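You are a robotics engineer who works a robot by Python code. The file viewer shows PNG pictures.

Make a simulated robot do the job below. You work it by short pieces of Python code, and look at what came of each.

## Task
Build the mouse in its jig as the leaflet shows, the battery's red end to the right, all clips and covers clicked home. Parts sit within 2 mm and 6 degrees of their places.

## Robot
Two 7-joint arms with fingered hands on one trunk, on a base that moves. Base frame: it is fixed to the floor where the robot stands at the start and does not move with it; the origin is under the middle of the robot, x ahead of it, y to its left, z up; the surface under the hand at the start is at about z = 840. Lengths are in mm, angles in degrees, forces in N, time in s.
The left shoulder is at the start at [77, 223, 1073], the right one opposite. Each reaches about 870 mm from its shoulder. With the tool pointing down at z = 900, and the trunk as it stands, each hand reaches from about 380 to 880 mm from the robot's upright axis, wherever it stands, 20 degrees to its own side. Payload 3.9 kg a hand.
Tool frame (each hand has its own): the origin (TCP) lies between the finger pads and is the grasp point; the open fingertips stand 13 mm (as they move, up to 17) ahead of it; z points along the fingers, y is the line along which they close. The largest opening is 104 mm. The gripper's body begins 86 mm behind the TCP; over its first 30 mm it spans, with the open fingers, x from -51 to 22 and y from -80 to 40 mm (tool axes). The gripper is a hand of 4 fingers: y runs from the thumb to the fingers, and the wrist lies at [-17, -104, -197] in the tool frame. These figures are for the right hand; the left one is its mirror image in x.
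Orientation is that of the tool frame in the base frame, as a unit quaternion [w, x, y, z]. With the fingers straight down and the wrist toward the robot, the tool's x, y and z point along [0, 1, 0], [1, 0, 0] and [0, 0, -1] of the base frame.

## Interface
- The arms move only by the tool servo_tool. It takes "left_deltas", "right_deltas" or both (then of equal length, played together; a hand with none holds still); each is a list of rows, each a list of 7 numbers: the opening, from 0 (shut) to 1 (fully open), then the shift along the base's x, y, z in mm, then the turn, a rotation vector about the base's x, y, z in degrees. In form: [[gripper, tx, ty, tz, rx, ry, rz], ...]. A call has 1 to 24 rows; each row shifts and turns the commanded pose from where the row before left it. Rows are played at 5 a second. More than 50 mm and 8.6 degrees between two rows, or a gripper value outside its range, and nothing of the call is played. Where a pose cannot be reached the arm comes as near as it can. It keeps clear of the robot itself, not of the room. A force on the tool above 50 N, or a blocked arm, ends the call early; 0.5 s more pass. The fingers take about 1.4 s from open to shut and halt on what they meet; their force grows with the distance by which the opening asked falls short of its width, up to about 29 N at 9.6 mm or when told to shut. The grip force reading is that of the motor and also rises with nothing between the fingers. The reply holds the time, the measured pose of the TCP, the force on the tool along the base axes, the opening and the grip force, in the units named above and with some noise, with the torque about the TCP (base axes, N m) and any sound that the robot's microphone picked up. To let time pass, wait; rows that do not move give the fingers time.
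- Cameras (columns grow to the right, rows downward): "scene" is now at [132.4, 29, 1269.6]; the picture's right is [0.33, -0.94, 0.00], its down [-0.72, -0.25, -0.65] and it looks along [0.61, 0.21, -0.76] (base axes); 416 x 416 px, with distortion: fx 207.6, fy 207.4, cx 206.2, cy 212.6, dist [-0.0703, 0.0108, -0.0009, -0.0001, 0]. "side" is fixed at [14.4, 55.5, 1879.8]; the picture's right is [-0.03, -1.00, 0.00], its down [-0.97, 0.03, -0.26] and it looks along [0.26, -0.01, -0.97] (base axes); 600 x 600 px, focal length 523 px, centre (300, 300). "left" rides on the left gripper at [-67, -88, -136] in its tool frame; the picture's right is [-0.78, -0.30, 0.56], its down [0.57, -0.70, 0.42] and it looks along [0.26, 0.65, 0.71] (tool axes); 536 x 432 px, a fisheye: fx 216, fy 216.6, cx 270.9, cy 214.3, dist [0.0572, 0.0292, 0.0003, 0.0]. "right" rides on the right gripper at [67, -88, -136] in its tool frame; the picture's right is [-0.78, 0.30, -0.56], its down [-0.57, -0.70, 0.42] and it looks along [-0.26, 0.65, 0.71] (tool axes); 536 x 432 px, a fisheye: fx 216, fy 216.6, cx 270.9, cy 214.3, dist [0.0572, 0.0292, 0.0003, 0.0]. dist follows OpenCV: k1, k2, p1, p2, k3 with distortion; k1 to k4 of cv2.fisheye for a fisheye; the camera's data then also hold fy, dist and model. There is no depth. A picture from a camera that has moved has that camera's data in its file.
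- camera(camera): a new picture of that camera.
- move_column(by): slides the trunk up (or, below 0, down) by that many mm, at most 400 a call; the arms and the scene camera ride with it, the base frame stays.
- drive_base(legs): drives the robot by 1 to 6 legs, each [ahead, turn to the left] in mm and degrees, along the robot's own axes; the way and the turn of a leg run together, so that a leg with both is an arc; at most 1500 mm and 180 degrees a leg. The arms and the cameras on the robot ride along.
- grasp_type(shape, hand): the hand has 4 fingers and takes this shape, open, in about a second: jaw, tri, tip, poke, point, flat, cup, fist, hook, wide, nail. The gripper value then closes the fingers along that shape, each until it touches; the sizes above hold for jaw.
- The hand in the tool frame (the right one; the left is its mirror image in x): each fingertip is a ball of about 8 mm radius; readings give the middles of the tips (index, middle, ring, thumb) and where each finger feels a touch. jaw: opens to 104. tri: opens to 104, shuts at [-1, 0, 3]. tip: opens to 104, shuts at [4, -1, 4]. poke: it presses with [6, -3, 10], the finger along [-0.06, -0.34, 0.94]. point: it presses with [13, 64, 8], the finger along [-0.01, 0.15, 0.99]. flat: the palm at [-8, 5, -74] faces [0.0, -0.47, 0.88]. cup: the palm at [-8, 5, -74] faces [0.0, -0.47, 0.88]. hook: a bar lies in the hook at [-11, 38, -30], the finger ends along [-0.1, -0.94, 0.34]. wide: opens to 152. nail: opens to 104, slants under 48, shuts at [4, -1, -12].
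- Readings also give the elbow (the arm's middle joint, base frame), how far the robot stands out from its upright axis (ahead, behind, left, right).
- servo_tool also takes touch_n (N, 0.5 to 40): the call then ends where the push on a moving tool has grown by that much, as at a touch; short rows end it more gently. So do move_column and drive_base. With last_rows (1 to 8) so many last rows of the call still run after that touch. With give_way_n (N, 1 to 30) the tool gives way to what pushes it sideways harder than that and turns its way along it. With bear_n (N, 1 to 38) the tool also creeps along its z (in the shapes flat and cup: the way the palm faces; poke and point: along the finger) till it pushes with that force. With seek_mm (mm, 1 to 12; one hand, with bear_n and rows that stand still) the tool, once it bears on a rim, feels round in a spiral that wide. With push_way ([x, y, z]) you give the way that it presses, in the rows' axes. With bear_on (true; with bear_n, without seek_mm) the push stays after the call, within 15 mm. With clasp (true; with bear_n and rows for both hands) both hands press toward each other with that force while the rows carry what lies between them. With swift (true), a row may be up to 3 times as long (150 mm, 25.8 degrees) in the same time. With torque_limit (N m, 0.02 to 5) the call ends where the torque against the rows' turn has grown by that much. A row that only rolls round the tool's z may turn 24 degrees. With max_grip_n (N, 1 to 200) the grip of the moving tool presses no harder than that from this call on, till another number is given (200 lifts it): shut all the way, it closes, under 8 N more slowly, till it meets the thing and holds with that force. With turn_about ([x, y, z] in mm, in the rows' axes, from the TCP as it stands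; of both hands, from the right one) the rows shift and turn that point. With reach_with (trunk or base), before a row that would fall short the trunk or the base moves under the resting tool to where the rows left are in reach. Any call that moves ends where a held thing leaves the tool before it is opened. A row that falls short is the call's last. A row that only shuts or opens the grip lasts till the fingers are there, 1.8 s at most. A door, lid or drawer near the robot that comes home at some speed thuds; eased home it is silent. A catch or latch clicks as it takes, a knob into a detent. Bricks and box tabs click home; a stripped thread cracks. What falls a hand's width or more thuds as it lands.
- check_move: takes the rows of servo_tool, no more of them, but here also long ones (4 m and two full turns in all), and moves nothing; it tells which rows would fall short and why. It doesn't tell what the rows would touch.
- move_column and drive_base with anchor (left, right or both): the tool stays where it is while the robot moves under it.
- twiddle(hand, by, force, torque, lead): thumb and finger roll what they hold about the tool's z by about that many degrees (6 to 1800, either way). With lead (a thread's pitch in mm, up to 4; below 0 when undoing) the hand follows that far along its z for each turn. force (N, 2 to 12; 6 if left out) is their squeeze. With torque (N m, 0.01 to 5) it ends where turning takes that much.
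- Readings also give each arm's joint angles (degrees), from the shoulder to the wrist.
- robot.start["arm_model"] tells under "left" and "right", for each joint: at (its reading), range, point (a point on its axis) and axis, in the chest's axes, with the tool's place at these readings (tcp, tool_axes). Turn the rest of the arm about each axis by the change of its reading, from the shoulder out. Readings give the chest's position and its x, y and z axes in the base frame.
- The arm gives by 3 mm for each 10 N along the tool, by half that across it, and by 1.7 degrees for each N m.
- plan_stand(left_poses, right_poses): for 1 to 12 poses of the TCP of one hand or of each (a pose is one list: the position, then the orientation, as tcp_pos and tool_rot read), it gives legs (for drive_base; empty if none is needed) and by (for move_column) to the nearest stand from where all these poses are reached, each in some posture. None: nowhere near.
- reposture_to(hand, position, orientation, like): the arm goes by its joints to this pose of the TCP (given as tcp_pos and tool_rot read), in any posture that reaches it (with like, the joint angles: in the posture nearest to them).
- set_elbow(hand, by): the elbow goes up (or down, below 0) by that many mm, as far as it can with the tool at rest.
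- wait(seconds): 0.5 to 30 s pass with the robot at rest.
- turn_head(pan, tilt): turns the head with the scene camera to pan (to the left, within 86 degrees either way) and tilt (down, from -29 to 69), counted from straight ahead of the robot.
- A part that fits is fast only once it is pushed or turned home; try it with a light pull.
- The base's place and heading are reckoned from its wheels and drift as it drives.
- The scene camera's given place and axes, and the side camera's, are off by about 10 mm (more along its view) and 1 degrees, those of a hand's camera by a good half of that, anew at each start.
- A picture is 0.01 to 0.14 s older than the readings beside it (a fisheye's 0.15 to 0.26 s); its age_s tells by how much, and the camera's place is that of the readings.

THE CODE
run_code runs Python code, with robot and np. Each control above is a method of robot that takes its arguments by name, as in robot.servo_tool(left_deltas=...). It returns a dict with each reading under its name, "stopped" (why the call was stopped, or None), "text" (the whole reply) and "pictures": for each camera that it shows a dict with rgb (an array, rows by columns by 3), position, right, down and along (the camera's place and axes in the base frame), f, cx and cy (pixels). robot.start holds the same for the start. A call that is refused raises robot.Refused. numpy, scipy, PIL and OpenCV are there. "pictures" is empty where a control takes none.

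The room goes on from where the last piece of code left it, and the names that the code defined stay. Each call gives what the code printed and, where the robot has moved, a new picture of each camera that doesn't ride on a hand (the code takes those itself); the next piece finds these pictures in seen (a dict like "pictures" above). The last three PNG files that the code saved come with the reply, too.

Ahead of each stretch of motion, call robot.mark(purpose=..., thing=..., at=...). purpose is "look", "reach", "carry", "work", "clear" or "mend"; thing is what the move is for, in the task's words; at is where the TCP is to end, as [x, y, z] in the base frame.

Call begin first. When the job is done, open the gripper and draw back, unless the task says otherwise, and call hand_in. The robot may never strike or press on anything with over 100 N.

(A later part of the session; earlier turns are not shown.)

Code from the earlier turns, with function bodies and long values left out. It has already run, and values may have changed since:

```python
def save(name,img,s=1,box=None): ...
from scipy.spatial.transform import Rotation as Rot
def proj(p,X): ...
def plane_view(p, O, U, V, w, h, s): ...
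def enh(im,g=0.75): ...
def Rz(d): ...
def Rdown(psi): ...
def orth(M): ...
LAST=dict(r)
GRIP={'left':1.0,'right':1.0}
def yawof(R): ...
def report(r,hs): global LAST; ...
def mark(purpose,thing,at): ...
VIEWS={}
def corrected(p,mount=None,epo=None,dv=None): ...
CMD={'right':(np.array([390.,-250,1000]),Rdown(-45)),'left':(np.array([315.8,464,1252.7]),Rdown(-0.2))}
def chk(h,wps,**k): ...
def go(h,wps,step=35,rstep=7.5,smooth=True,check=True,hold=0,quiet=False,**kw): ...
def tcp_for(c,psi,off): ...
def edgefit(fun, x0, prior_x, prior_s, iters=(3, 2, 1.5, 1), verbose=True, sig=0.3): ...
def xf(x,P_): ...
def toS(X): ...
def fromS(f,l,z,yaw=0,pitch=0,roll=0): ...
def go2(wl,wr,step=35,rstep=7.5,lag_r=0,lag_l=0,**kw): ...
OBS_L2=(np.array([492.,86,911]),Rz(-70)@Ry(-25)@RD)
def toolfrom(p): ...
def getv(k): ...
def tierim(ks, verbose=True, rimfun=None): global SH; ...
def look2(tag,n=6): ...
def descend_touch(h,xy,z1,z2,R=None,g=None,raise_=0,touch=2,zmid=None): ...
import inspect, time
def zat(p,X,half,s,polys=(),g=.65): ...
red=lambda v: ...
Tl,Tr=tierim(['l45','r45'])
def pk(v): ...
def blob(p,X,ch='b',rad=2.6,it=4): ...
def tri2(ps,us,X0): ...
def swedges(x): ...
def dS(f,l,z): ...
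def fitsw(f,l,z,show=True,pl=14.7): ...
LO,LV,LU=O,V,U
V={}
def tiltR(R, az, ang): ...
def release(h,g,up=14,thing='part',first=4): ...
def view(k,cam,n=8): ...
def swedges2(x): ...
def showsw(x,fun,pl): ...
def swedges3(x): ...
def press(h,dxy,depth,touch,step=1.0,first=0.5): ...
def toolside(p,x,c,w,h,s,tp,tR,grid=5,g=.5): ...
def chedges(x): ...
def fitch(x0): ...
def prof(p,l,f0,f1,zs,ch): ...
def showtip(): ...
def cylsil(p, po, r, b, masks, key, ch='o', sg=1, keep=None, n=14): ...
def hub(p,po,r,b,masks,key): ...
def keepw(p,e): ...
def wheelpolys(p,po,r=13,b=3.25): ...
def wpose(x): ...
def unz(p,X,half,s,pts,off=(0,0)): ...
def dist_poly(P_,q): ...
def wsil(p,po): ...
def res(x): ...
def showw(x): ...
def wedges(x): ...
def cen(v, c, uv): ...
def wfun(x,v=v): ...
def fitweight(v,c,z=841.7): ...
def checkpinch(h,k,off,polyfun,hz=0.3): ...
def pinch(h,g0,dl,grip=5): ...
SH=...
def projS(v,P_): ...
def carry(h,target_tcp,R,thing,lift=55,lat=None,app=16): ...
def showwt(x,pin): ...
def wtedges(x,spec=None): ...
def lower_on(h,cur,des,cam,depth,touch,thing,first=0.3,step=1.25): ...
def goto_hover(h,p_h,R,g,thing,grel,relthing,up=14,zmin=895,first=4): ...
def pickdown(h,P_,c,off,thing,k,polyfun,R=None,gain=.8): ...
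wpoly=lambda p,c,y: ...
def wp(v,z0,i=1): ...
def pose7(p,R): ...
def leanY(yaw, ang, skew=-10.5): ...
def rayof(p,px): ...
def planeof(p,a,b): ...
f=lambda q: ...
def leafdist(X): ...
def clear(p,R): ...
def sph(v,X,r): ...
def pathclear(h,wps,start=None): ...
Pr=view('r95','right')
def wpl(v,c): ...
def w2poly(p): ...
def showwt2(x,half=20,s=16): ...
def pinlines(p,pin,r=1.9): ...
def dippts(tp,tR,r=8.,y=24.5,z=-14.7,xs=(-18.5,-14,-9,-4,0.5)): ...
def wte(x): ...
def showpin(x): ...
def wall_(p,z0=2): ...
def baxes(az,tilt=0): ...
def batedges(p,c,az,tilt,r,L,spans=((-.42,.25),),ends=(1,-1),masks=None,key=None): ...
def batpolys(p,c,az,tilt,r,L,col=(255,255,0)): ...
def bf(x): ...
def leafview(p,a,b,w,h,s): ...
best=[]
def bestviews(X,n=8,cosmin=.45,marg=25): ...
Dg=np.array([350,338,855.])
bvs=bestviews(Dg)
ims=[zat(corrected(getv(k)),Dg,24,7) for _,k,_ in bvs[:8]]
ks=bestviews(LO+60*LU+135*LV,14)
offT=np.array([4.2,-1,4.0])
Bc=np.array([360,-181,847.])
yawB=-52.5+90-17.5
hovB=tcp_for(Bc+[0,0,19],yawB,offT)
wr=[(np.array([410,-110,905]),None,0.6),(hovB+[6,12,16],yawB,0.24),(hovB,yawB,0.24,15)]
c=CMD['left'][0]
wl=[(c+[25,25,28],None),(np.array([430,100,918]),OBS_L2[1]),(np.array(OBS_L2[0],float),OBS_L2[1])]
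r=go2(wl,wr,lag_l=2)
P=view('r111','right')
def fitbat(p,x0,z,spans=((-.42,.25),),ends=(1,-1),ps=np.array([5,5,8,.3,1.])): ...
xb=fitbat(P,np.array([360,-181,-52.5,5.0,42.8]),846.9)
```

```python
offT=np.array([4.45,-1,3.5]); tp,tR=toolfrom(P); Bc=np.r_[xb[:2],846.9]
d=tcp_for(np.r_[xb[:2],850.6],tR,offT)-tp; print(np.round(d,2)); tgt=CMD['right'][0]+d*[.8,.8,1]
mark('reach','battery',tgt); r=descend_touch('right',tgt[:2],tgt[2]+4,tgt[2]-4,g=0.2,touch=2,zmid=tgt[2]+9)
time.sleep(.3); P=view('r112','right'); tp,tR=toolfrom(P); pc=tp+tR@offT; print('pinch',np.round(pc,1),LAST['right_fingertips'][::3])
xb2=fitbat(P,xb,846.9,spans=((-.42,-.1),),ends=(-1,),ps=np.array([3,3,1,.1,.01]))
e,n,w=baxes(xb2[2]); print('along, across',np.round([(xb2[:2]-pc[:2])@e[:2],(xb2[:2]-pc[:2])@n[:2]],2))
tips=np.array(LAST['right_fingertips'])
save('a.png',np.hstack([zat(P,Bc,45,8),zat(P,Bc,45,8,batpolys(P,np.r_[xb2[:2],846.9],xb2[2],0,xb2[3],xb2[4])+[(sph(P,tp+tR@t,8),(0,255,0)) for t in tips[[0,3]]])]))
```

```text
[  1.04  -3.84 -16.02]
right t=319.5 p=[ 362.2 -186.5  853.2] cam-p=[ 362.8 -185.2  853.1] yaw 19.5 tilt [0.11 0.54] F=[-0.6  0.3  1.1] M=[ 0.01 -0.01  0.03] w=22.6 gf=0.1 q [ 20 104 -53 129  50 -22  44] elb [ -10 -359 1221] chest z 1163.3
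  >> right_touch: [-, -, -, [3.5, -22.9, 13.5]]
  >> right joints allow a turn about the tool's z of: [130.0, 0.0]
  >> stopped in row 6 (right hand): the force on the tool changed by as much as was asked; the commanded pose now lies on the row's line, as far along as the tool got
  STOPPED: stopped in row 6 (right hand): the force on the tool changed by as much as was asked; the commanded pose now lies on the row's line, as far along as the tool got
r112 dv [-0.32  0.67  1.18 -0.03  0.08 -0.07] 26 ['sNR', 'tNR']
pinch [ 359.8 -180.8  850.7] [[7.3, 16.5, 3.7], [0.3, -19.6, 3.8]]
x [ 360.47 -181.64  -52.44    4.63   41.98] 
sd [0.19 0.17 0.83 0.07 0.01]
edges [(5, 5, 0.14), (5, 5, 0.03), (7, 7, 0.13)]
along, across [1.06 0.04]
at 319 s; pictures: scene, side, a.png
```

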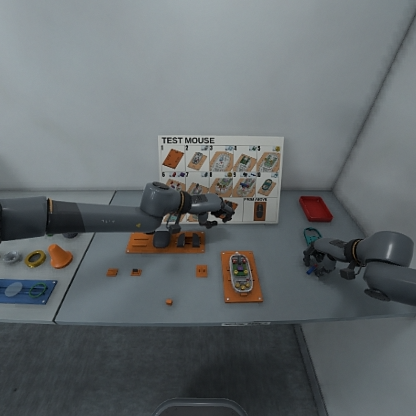

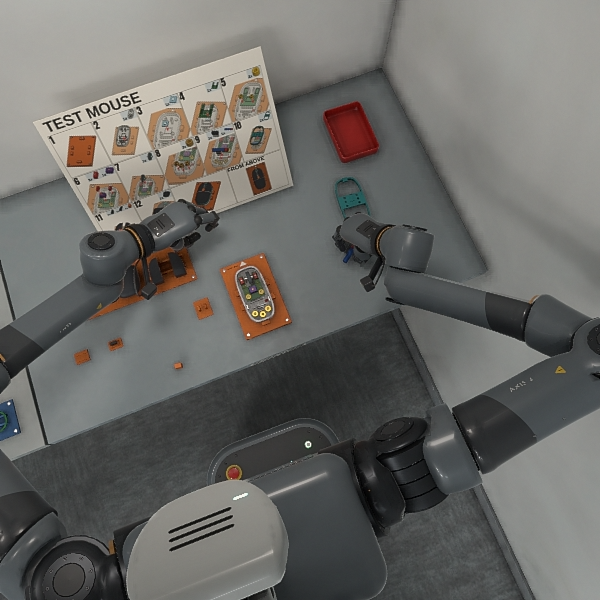

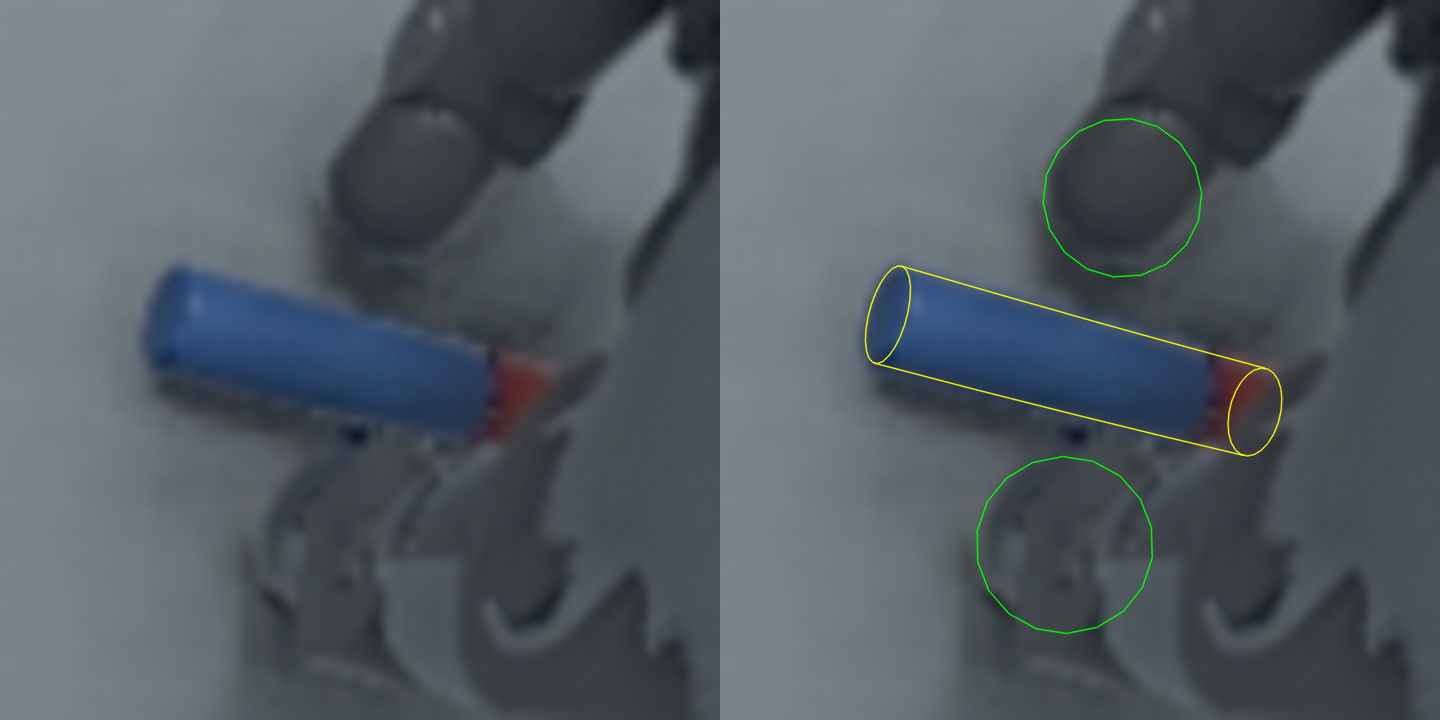

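```python
r=pinch('right',0.17,np.r_[1.3*e[:2],0.5],grip=5)
c=CMD['right'][0]; mark('carry','battery',c+[0,0,10]); r=go('right',[(c+[0,0,10],None,None,5)],smooth=False,hold=3)
time.sleep(.3); P=view('r113','right'); tp,tR=toolfrom(P); tips=np.array(LAST['right_fingertips']); print(tips[[0,3]])
bc=tp+tR@np.array([4.45,-1,7.8])
save('a.png',np.hstack([zat(P,bc,45,8),zat(P,bc,45,8,batpolys(P,bc,xb2[2],0,xb2[3],xb2[4])+[(sph(P,tp+tR@t,8),(0,255,0)) for t in tips[[0,3]]])]))
```

```text
right t=321.5 p=[ 363.  -186.4  854. ] cam-p=[ 363.4 -185.9  855.2] yaw 19.5 tilt [0.2  0.45] F=[-0.3  0.2  4.2] M=[-0.01  0.01 -0.03] w=4.3 gf=4.6 q [ 21 104 -53 129  51 -22  44] elb [ -14 -357 1225] chest z 1163.9
  >> left_mean force: [-0.1, 0.15, -0.26]
  >> right_mean force: [-0.66, -0.01, 2.03]
  >> right_touch: [[6.0, 2.8, 6.5], -, -, [0.7, -4.3, 6.9]]
  >> right joints allow a turn about the tool's z of: [130.0, 0.0]
[[7.8, 6.7, 3.1], [0.2, -9.8, 2.9]]
right t=322.6 p=[ 364.1 -187.6  863.9] cam-p=[ 362.9 -185.5  864.6] yaw 19.5 tilt [0.04 0.51] F=[0.1 0.3 0.6] M=[-0.01 -0.04  0.01] w=0.0 gf=5.1 q [ 21 106 -53 130  53 -22  43] elb [ -15 -357 1229] chest z 1163.6
  >> left_mean force: [0.25, -0.26, -0.23]
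  >> right_mean force: [-0.25, -0.26, 0.37]
  >> right joints allow a turn about the tool's z of: [130.0, 0.0]
  >> stopped in row 4 (right hand): the held thing left the tool; the commanded pose is now the measured one
  STOPPED: stopped in row 4 (right hand): the held thing left the tool; the commanded pose is now the measured one
   cmd [ 364.1 -187.6  863.9] out [439.0, 579.0]
r113 dv [-0.55 -0.26  0.64 -0.05  0.04 -0.04] 26 ['sNR', 'tNR']
[[ 6.6  6.3  4. ]
 [ 0.5 -5.9  3. ]]
at 323 s; pictures: scene, side, a.png
```

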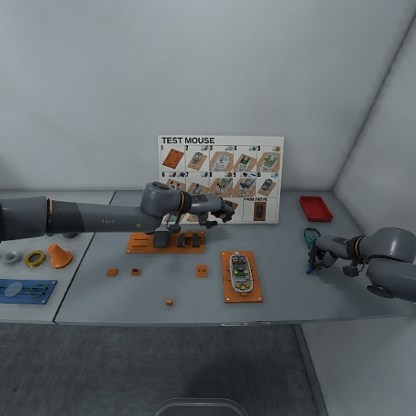

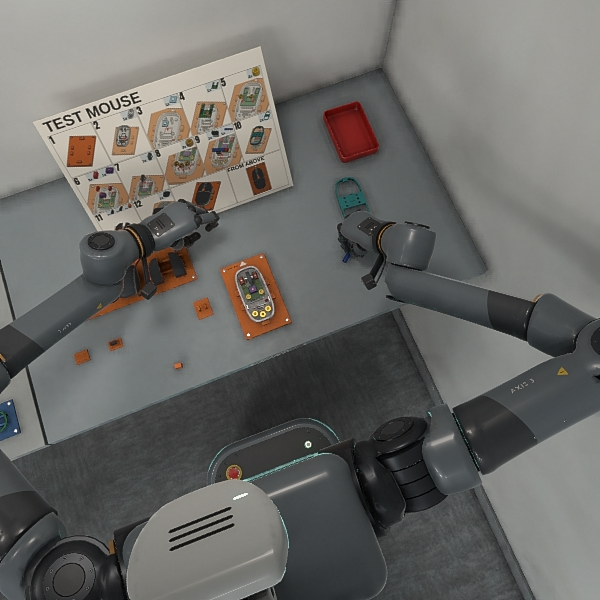

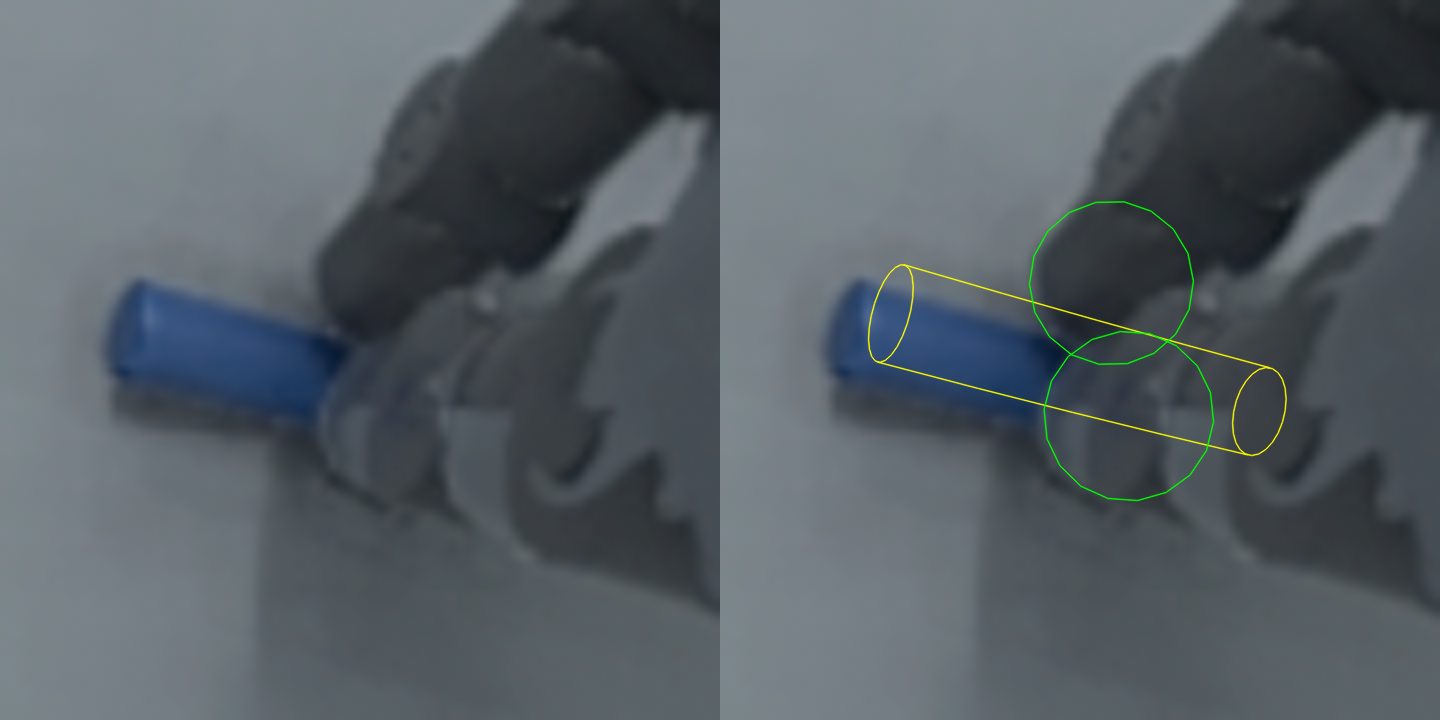

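```python
c=np.r_[tgt[:2]+1.3*e[:2],864.]; CMD['right']=(c,Rdown(yawB)); mark('mend','battery',c+[0,0,-26])
r=robot.servo_tool(right_deltas=[[0.1,0,0,5,0,0,0]]); CMD['right']=(c+[0,0,5],CMD['right'][1])
r=robot.grasp_type(shape='nail',hand='right'); GRIP['right']=1.0; report(r,['right'])
r=go('right',[(c+[0,0,3],None,0.35),(c+[0,0,-8],None,0.21)],smooth=False,hold=3)
time.sleep(.2); P=view('r114','right'); print(LAST['right_fingertips'])
xb=fitbat(P,xb2,846.9,spans=((-.42,.2),),ends=(-1,1),ps=np.array([5,5,8,.1,.3]))
save('a.png',np.hstack([zat(P,Bc,45,8),zat(P,Bc,45,8,batpolys(P,np.r_[xb[:2],846.9],xb[2],0,xb[3],xb[4]))]))
```

```text
right t=324.2 p=[ 363.6 -188.   870.4] cam-p=[ 363.4 -186.3  870. ] yaw 19.5 tilt [0.09 0.47] F=[-0.1  1.   0.1] M=[-0.01  0.    0.02] w=95.3 gf=0.0 q [ 22 107 -52 130  55 -23  42] elb [ -15 -355 1236] chest z 1163.6
right t=329.1 p=[ 362.6 -189.1  857.4] cam-p=[ 360.9 -186.2  856.4] yaw 19.4 tilt [0.02 0.5 ] F=[0.1 0.3 0.3] M=[-0.02 -0.03  0.  ] w=21.3 gf=0.0 q [ 20 105 -53 129  51 -22  44] elb [ -14 -360 1226] chest z 1163.6
  >> left_mean force: [0.16, 0.33, 0.15]
  >> right_mean force: [-0.16, 0.14, -0.14]
  >> right joints allow a turn about the tool's z of: [130.0, 0.0]
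   cmd [ 364.  -188.7  856. ] out [439.0, 580.0]
r114 dv [ 0.42  0.33  0.44 -0.   -0.02 -0.08] 27 ['batt', 'sNR', 'tNR']
[[8.8, 15.5, -13.1], [-10.9, -3.1, -47.2], [-30.1, -7.4, -55.4], [0.9, -19.7, -14.2]]
x [ 361.48 -180.87  -51.59    4.66   42.08] 
sd [0.12 0.11 0.52 0.06 0.21]
edges [(9, 9, 0.01), (9, 9, 0.03), (7, 7, 0.13), (7, 7, 0.1)]
at 329 s; pictures: scene, side, a.png
```

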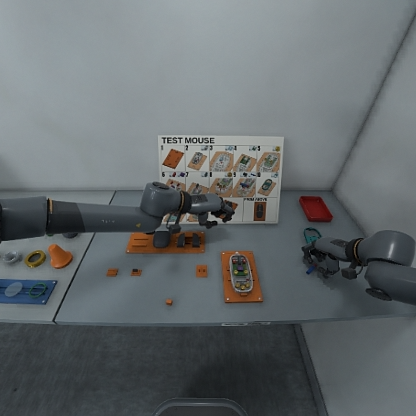

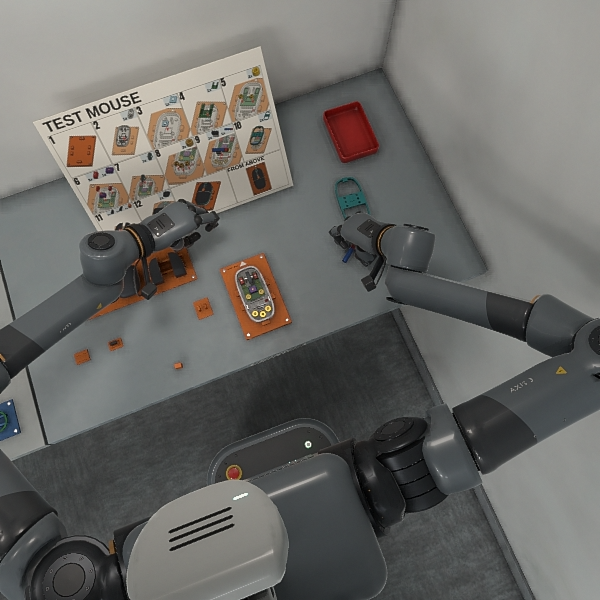

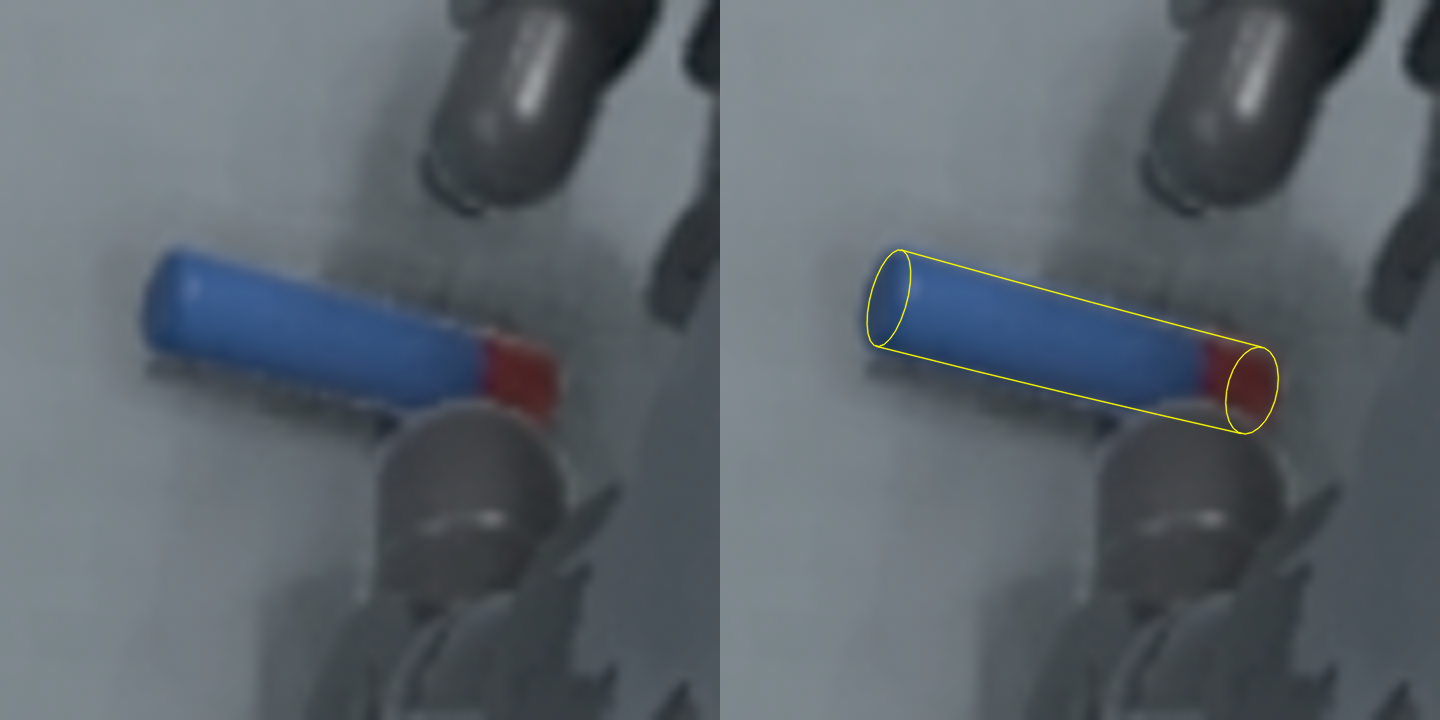

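```python
offN=np.array([4.3,-2.0,-4.6]); e,n,w=baxes(xb[2])
bpoly=lambda p,c,y:batpolys(p,c+[0,0,5.3],xb[2],0,4.9,42.5)
P,pc=pickdown('right',P,np.r_[xb[:2]+0.3*e[:2],841.7],offN,'battery','r115',bpoly)
xb2=fitbat(P,xb,pc[2]+5.3,spans=((-.42,-.1),),ends=(-1,1),ps=np.array([3,3,1,.05,.01]))
print('along, across',np.round([(xb2[:2]-pc[:2])@e[:2],(xb2[:2]-pc[:2])@n[:2]],2))
save('a.png',np.hstack([zat(P,Bc,45,8),zat(P,Bc,45,8,batpolys(P,np.r_[xb2[:2],pc[2]+5.3],xb2[2],0,xb2[3],xb2[4]))]))
```

```text
d [  3.7    1.53 -19.84]
right t=331.6 p=[ 365.8 -185.7  837. ] cam-p=[ 365.9 -184.6  834.8] yaw 19.5 tilt [0.1  0.46] F=[ 0.  -0.2  0.3] M=[-0.03  0.01 -0.01] w=21.6 gf=0.1 q [ 19 101 -54 127  47 -23  45] elb [  -7 -359 1202] chest z 1163.6
  >> right joints allow a turn about the tool's z of: [140.0, 0.0]
  >> stopped in row 10 (right hand): the force on the tool changed by as much as was asked; the commanded pose now lies on the row's line, as far along as the tool got
  STOPPED: stopped in row 10 (right hand): the force on the tool changed by as much as was asked; the commanded pose now lies on the row's line, as far along as the tool got
pinch [ 362.5 -181.3  839.4] 19.5 [[8.9, 17.5, -12.5], [1.7, -19.3, -12.8]]
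x [ 363.04 -180.79  -51.27    4.64   42.08] 
sd [0.15 0.12 0.54 0.04 0.01]
edges [(5, 5, 0.01), (5, 5, 0.11), (7, 7, 0.15), (7, 7, 0.49)]
along, across [-0.08  0.69]
at 332 s; pictures: scene, side, a.png
```

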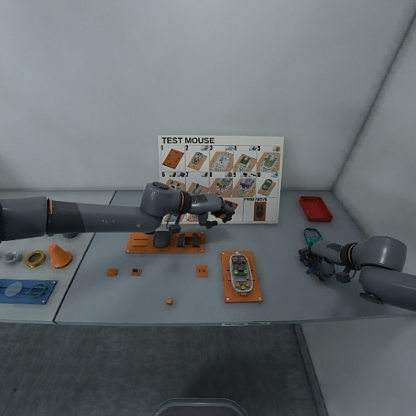

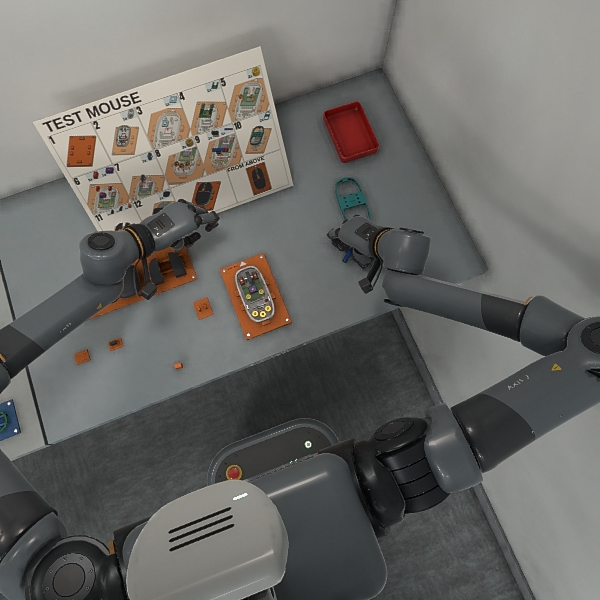

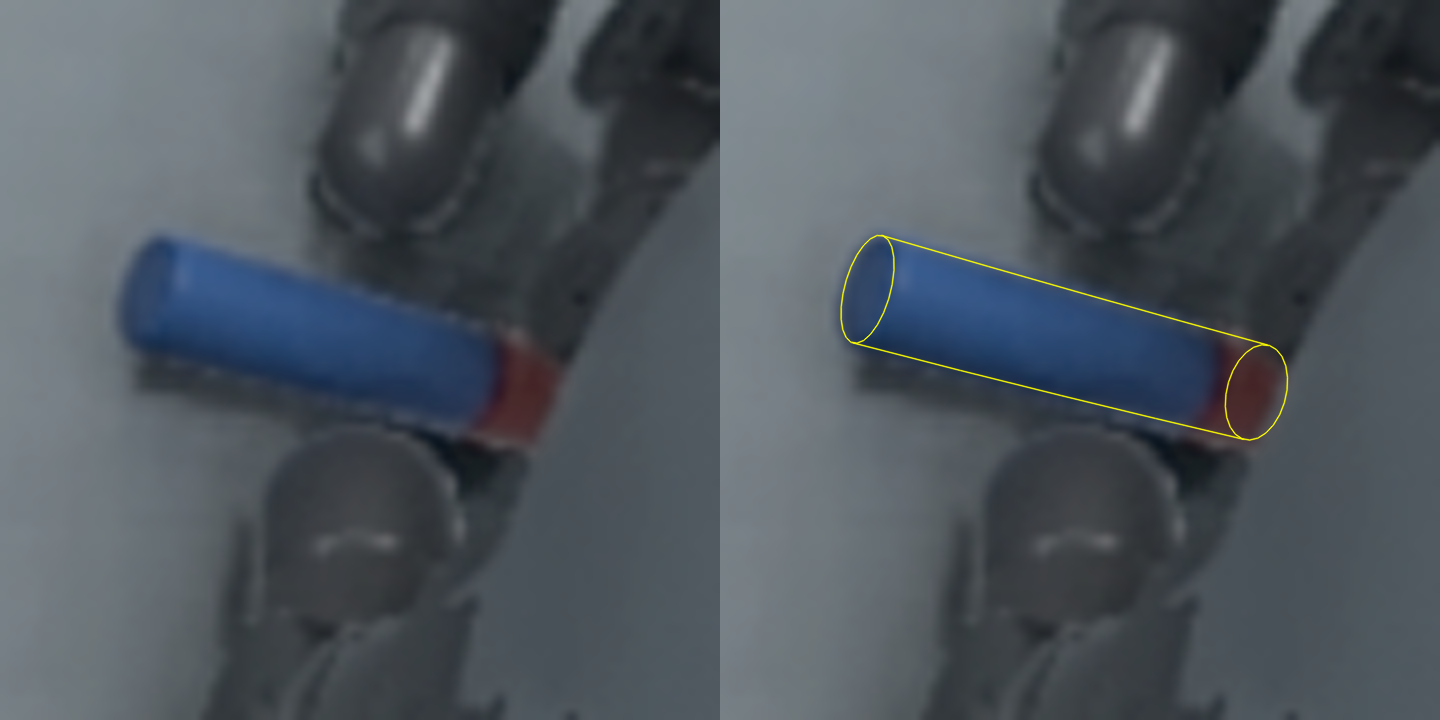

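```python
r=pinch('right',0.18,np.r_[0.4*n[:2],0.0],grip=5)
c=CMD['right'][0]; mark('carry','battery',c+[0,0,12]); r=go('right',[(c+[0,0,12],None,None,6)],smooth=False,hold=3)
time.sleep(.3); P=view('r116','right'); tp,tR=toolfrom(P); tips=np.array(LAST['right_fingertips']); print(tips[[0,3]])
bc=tp+tR@np.array([4.3,-2,-8.5])
save('a.png',np.hstack([zat(P,bc,45,8),zat(P,bc,45,8,batpolys(P,bc,xb2[2],0,xb2[3],xb2[4]))]))
```

```text
right t=332.6 p=[ 365.9 -185.8  836.8] cam-p=[ 366.  -184.7  834.7] yaw 19.5 tilt [0.1  0.47] F=[ 0.4 -0.1  0.1] M=[-0.04  0.04 -0.02] w=15.1 gf=5.6 q [ 19 101 -53 127  46 -23  45] elb [  -7 -359 1202] chest z 1163.6
  >> right joints allow a turn about the tool's z of: [140.0, 0.0]
  >> stopped in row 2 (right hand): the held thing left the tool; the commanded pose is now the measured one
  STOPPED: stopped in row 2 (right hand): the held thing left the tool; the commanded pose is now the measured one
[[7.6, 11.8, -14.6], [0.8, -14.1, -14.4]]
right t=334.1 p=[ 365.3 -185.5  848.3] cam-p=[ 365.3 -182.7  848.2] yaw 19.5 tilt [0.19 0.56] F=[ 0.9 -0.3  0.7] M=[ 0.    0.   -0.01] w=5.9 gf=5.4 q [ 20 103 -53 128  49 -23  44] elb [ -10 -361 1210] chest z 1163.6
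  >> left_mean force: [0.02, 0.19, 0.0]
  >> right_mean force: [0.22, -0.15, -0.29]
  >> right_touch: [[4.8, 4.0, -6.9], -, -, [4.2, -6.3, -8.5]]
  >> right joints allow a turn about the tool's z of: [130.0, 0.0]
   cmd [ 367.3 -187.2  849. ] out [439.0, 581.0]
r116 dv [-0.11 -1.09  0.66 -0.07  0.11 -0.09] 23 ['sNR', 'tNR']
[[  8.6   8.9 -12.8]
 [  0.1 -11.7 -13.8]]
at 334 s; pictures: scene, side, a.png
```

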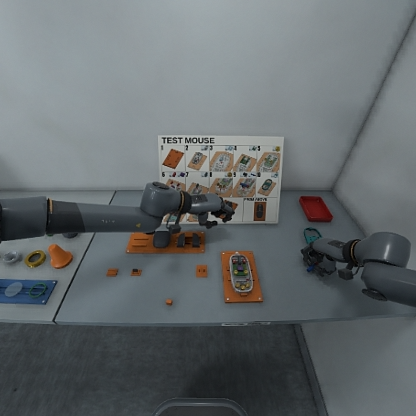

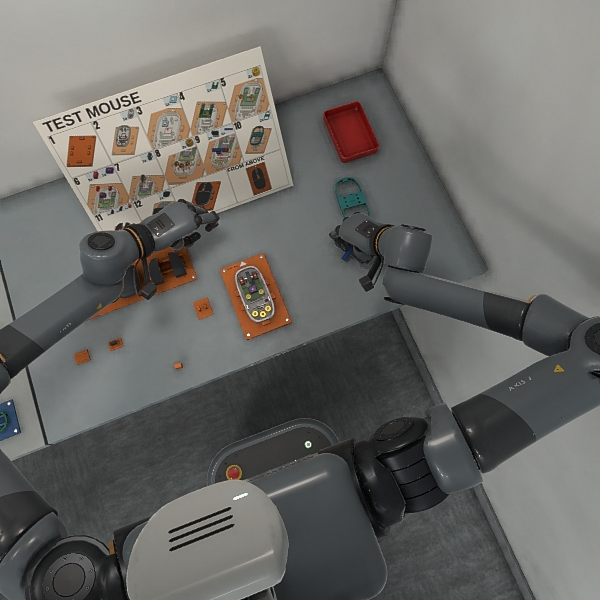

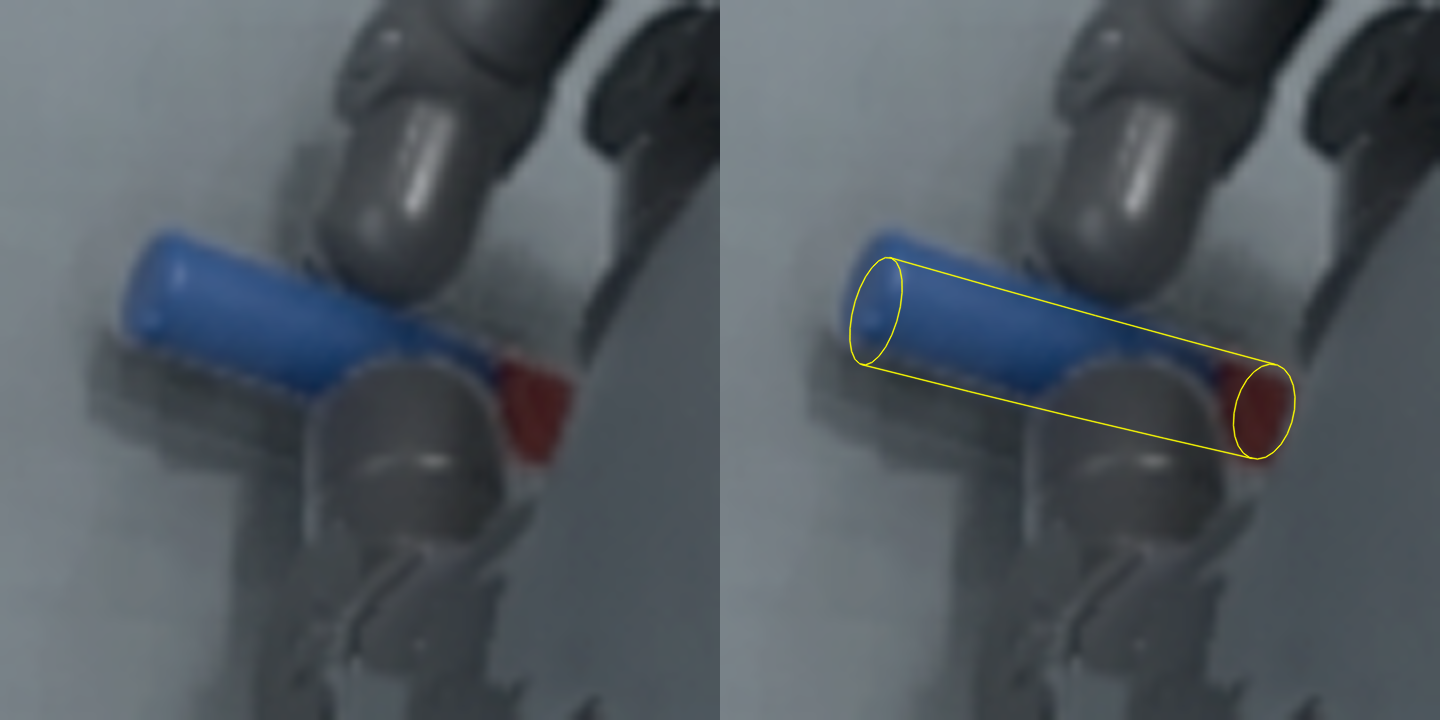

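```python
Pl=view('l116','left')
f=lambda x:batedges(P,x[:3],x[3],x[4],4.65,42.1,((-.45,-.12),),(1,-1))+batedges(P,x[:3],x[3],x[4],4.65,42.1,((.15,.28),),())[:1]
bc=tp+tR@np.array([4.3,-1.2,-7]); x0=np.r_[bc,-57,0]
xg=edgefit(f,x0,x0,np.array([2,2,1.,8,4]),iters=(4,3,2,1.5,1))
print('in tool',np.round(tR.T@(xg[:3]-tp),2),'az rel',xg[3]-yawof(tR))
save('a.png',np.hstack([zat(P,bc,45,8,batpolys(P,xg[:3],xg[3],xg[4],4.65,42.1)),zat(Pl,bc,15,24,batpolys(Pl,xg[:3],xg[3],xg[4],4.65,42.1))]))
Cl=tierim(['l116'])[0]
save('b.png',np.hstack([zat(Cl,fromS(-21,0,7)[:3],36,10),zat(Pr,fromS(-21,0,7)[:3],36,10)]))
```

```text
l116 dv [-1.52 -0.67  0.76 -0.01  0.09  0.1 ] 12 ['sFL', 'tNR']
x [ 362.41 -180.12  856.25  -57.5     1.68] 
sd [0.63 0.16 0.82 0.9  1.4 ]
edges [(5, 5, 0.12), (5, 5, 0.14), (7, 7, 0.13), (7, 7, 0.1), (0, 3, None)]
in tool [ 4.65 -0.97 -7.49] az rel -76.87524156376429
tie [[0.66, 1.28, -0.24]] [52, 66, 153] shell [ 0.41 -0.63  0.84  0.31]
at 334 s; pictures: a.png, b.png
```

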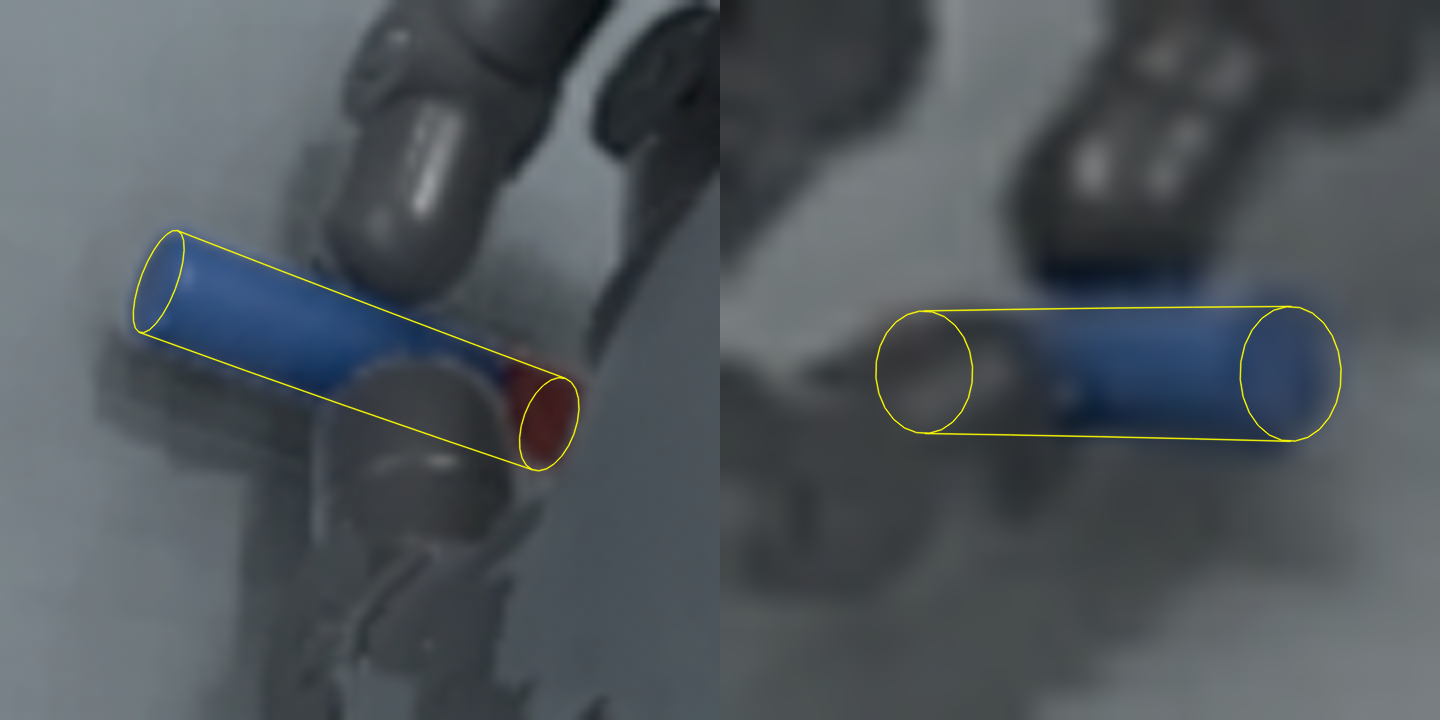

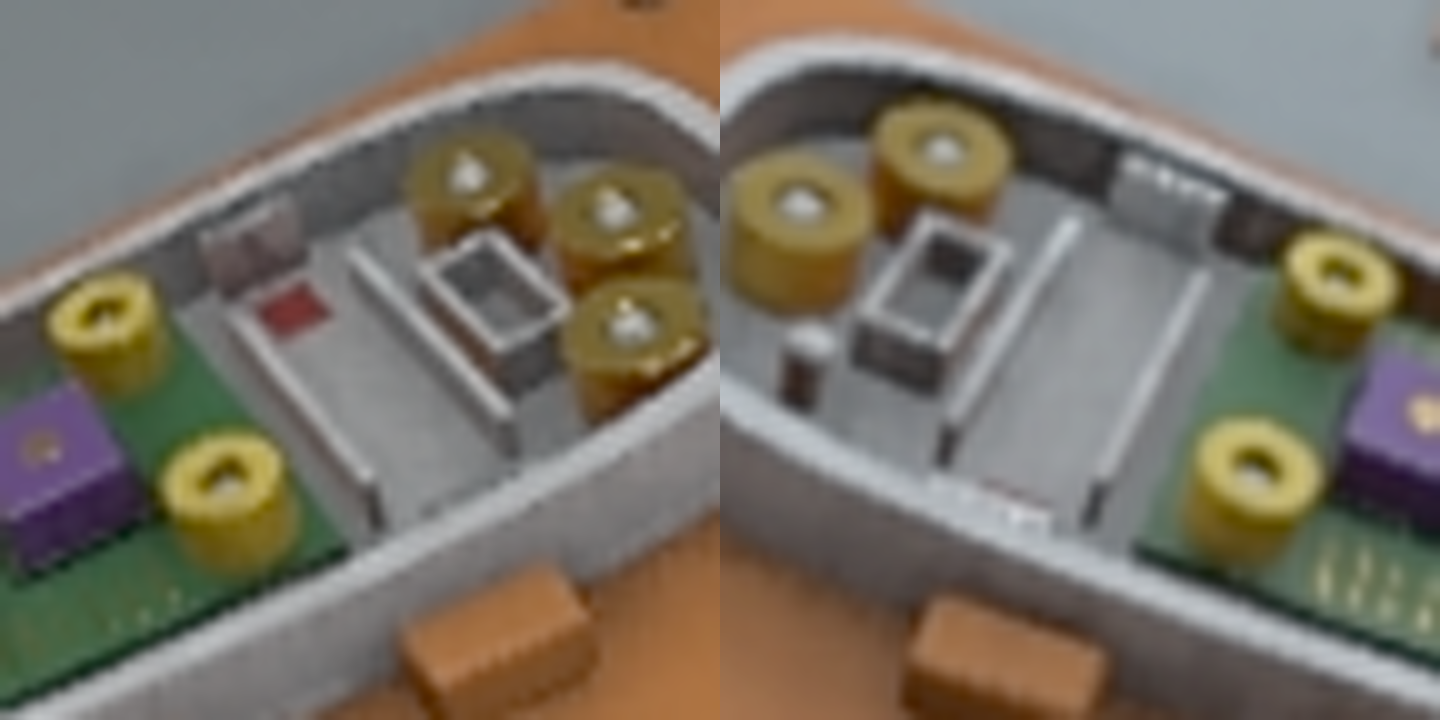

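```python
def tieonly(k,rimfun=None):
    global SH
    s=SH.copy(); p=tierim([k],verbose=False,rimfun=rimfun)[0]; s2=SH.copy(); SH=s
    # express the camera in the frame where the shell is at SH
    dR=Rz(s[3]-s2[3]); q=dict(p); q['position']=s[:3]+dR@(p['position']-s2[:3])
    for a in ('right','down','along'): q[a]=dR@p[a]
    return q
Pr=tieonly('r95')
def croppx(p,X,half,s,q):
    c_=np.round(proj(p,np.asarray(X,float))).astype(int); c_=np.clip(c_,half,[535-half,431-half]); return (np.array(q,float)+.5)/s-.5+c_-half
X=fromS(-21,0,7)[:3]
def bay(p,li=22.5,lo=24,zt=10,f0=-26,f1=-16):
    out=[]
    for s_ in (1,-1):
        out.append((proj(p,xf(SH,np.array([[f0,s_*li,2],[f1,s_*li,2],[f1,s_*li,zt],[f0,s_*li,zt],[f0,s_*li,2]]))),(255,0,0)))
        out.append((proj(p,xf(SH,np.array([[f0,s_*li,zt],[f0,s_*lo,zt],[f1,s_*lo,zt],[f1,s_*li,zt]]))),(255,0,0)))
    for f_ in (-14.2,-27.5): out.append((proj(p,xf(SH,np.array([[f_,15,2],[f_,15,7],[f_,-15,7],[f_,-15,2]]))),(0,255,0)))
    return out
save('a.png',np.vstack([np.hstack([zat(p,fromS(-21,l_,6)[:3],17,20,g=.8),zat(p,fromS(-21,l_,6)[:3],17,20,bay(p),g=.8)]) for p,l_ in ((Cl,-18),(Pr,18))]))
```

```text
at 334 s; pictures: a.png
```

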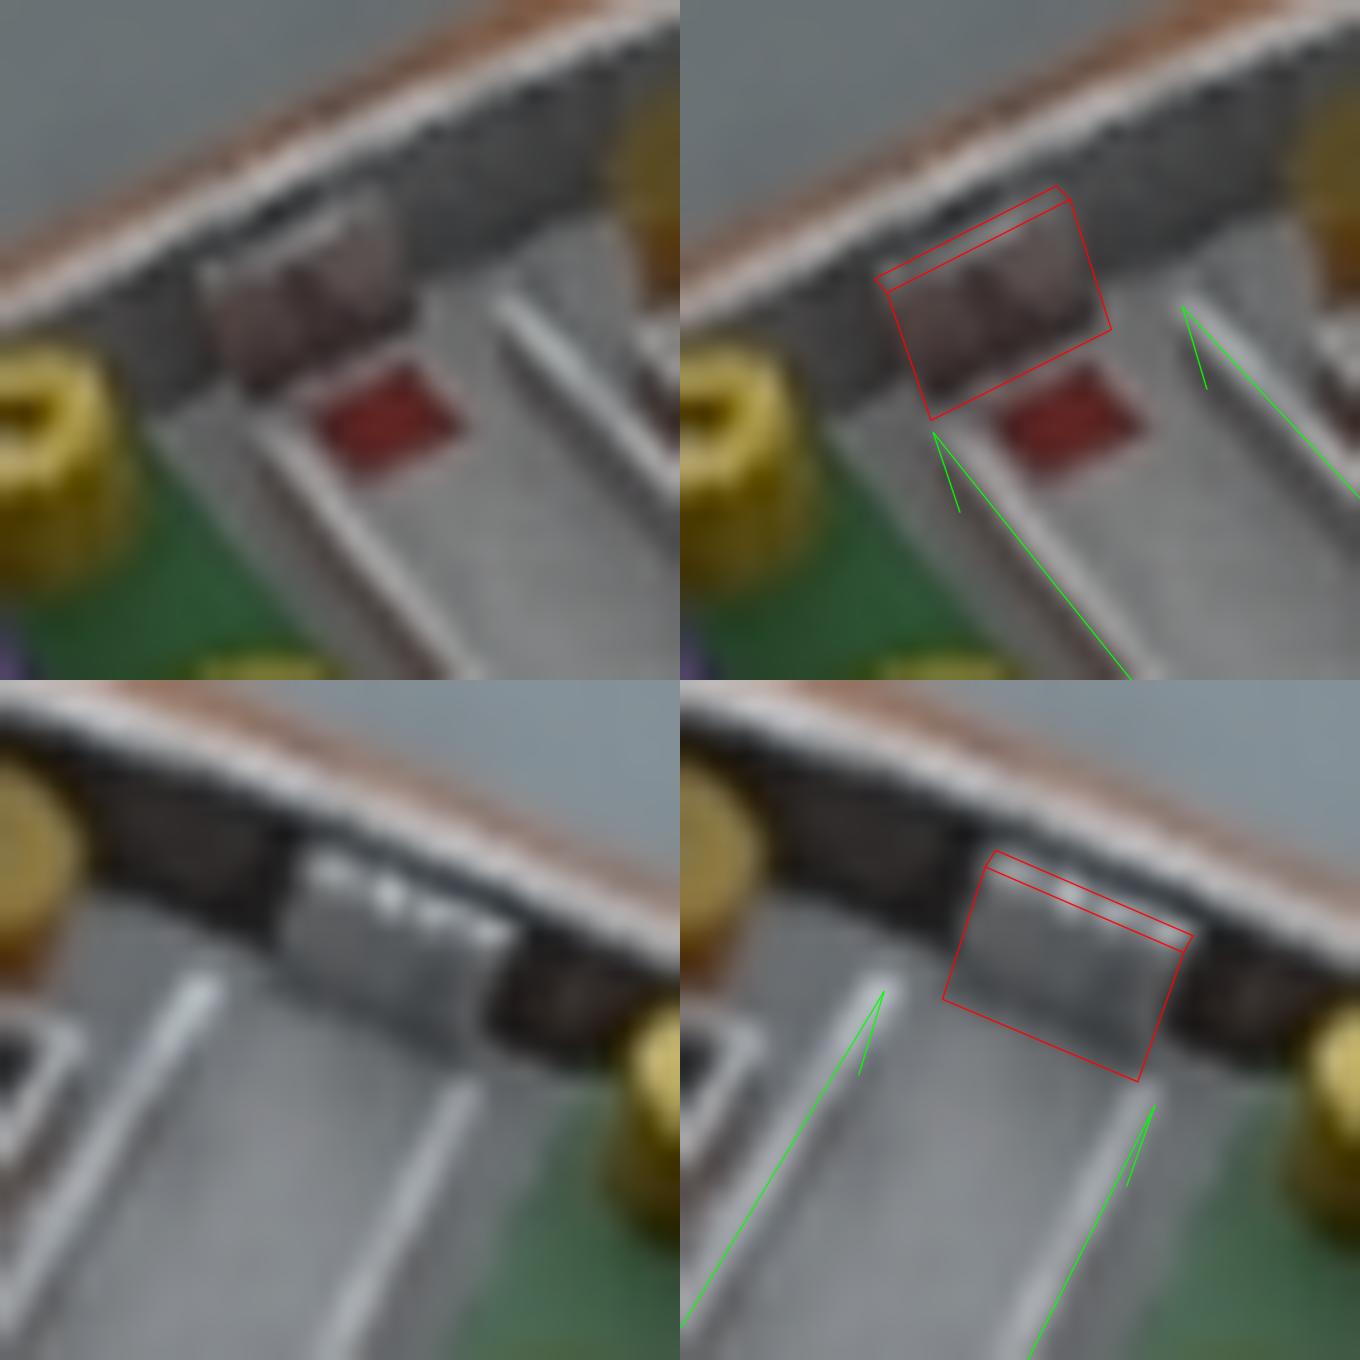

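```python
offBat=tR.T@(xg[:3]-tp); azrel=xg[3]-yawof(tR)
yawP=SH[3]-90-azrel; RP=Rot.from_rotvec(np.radians(-3)*np.array([-np.sin(np.radians(SH[3])),np.cos(np.radians(SH[3])),0])).as_matrix()@Rdown(yawP); print(yawP,np.round(RP,2))
tgt=tcp_for(xf(SH,[-21.3,0.4,20]),RP,offBat)+[0.6,-2,0]
r=carry('right',tgt,RP,'battery')
time.sleep(.2); Cl,Cr=look2('117')
def fitbat2(x0,spl=((-.45,-.2),),spr=((-.45,-.12),),ps=np.array([2,2,2,4,4])):
    def f(x):
        c=xf(SH,x[:3]); return batedges(Cr,c,x[3]+SH[3],x[4],4.65,42.1,spr,(1,-1))+batedges(Cl,c,x[3]+SH[3],x[4],4.65,42.1,spl,(-1,))
    return edgefit(f,x0,x0,ps,iters=(4,3,2,1.5,1))
def showbat(x,half=40,s=8):
    c=xf(SH,x[:3]); save('a.png',np.vstack([np.hstack([zat(p,c-[0,0,3],half,s,g=.55),zat(p,c-[0,0,3],half,s,batpolys(p,c,x[3]+SH[3],x[4],4.65,42.1)+bay(p,23,24.5,9.7),g=.55)]) for p in (Cl,Cr)]))
tp,tR=toolfrom(Cr); b=toS(tp+tR@offBat); print('by tool',b)
x=fitbat2(np.r_[b,-90,0]); showbat(x)
```

```text
-11.58941651751887 [[ 0.2   0.98  0.05]
 [ 0.98 -0.2   0.  ]
 [ 0.01  0.05 -1.  ]]
13 rows: every row is in reach
right t=337.8 p=[322.9  29.8 860.1] cam-p=[322.7  32.  861.2] yaw -11.9 tilt [3.34 0.37] F=[-0.4  0.1 -0.2] M=[ 0.02 -0.02  0.02] w=5.5 gf=5.5 q [ 16  46 -54 138   0 -95  79] elb [  47 -263  964] chest z 1163.2
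  >> left_mean force: [0.09, -0.06, 0.02]
  >> right_mean force: [-0.08, -0.08, -0.29]
  >> right_touch: [[4.1, 4.7, -7.7], -, -, [2.3, -5.1, -9.0]]
  >> right joints allow a turn about the tool's z of: [50.0, -280.0]
   cmd [324.9  28.9 861.6] out [439.0, 486.0]
l117 dv [-1.36 -0.84  0.75 -0.    0.09  0.1 ] 12 ['sFL', 'tNR']
r117 dv [ 0.09 -0.77 -1.3   0.01  0.   -0.01] 28 ['sNL', 'sNR', 'tNR']
tie [[0.05, -0.12, -0.37], [-0.17, -0.29, -0.26]] [24, 66, 99, 24, 61, 88] shell [ 0.48 -0.42  0.84  0.47]
by tool [-22.97   0.51  18.03]
x [-22.77   0.45  17.63 -89.95   2.19] 
sd [0.15 0.15 0.24 0.59 0.81]
edges [(5, 5, 0.03), (5, 5, 0.1), (7, 7, 0.15), (7, 7, 0.02), (4, 4, 0.12), (4, 4, 0.0), (7, 7, 0.11)]
at 338 s; pictures: scene, side, a.png
```

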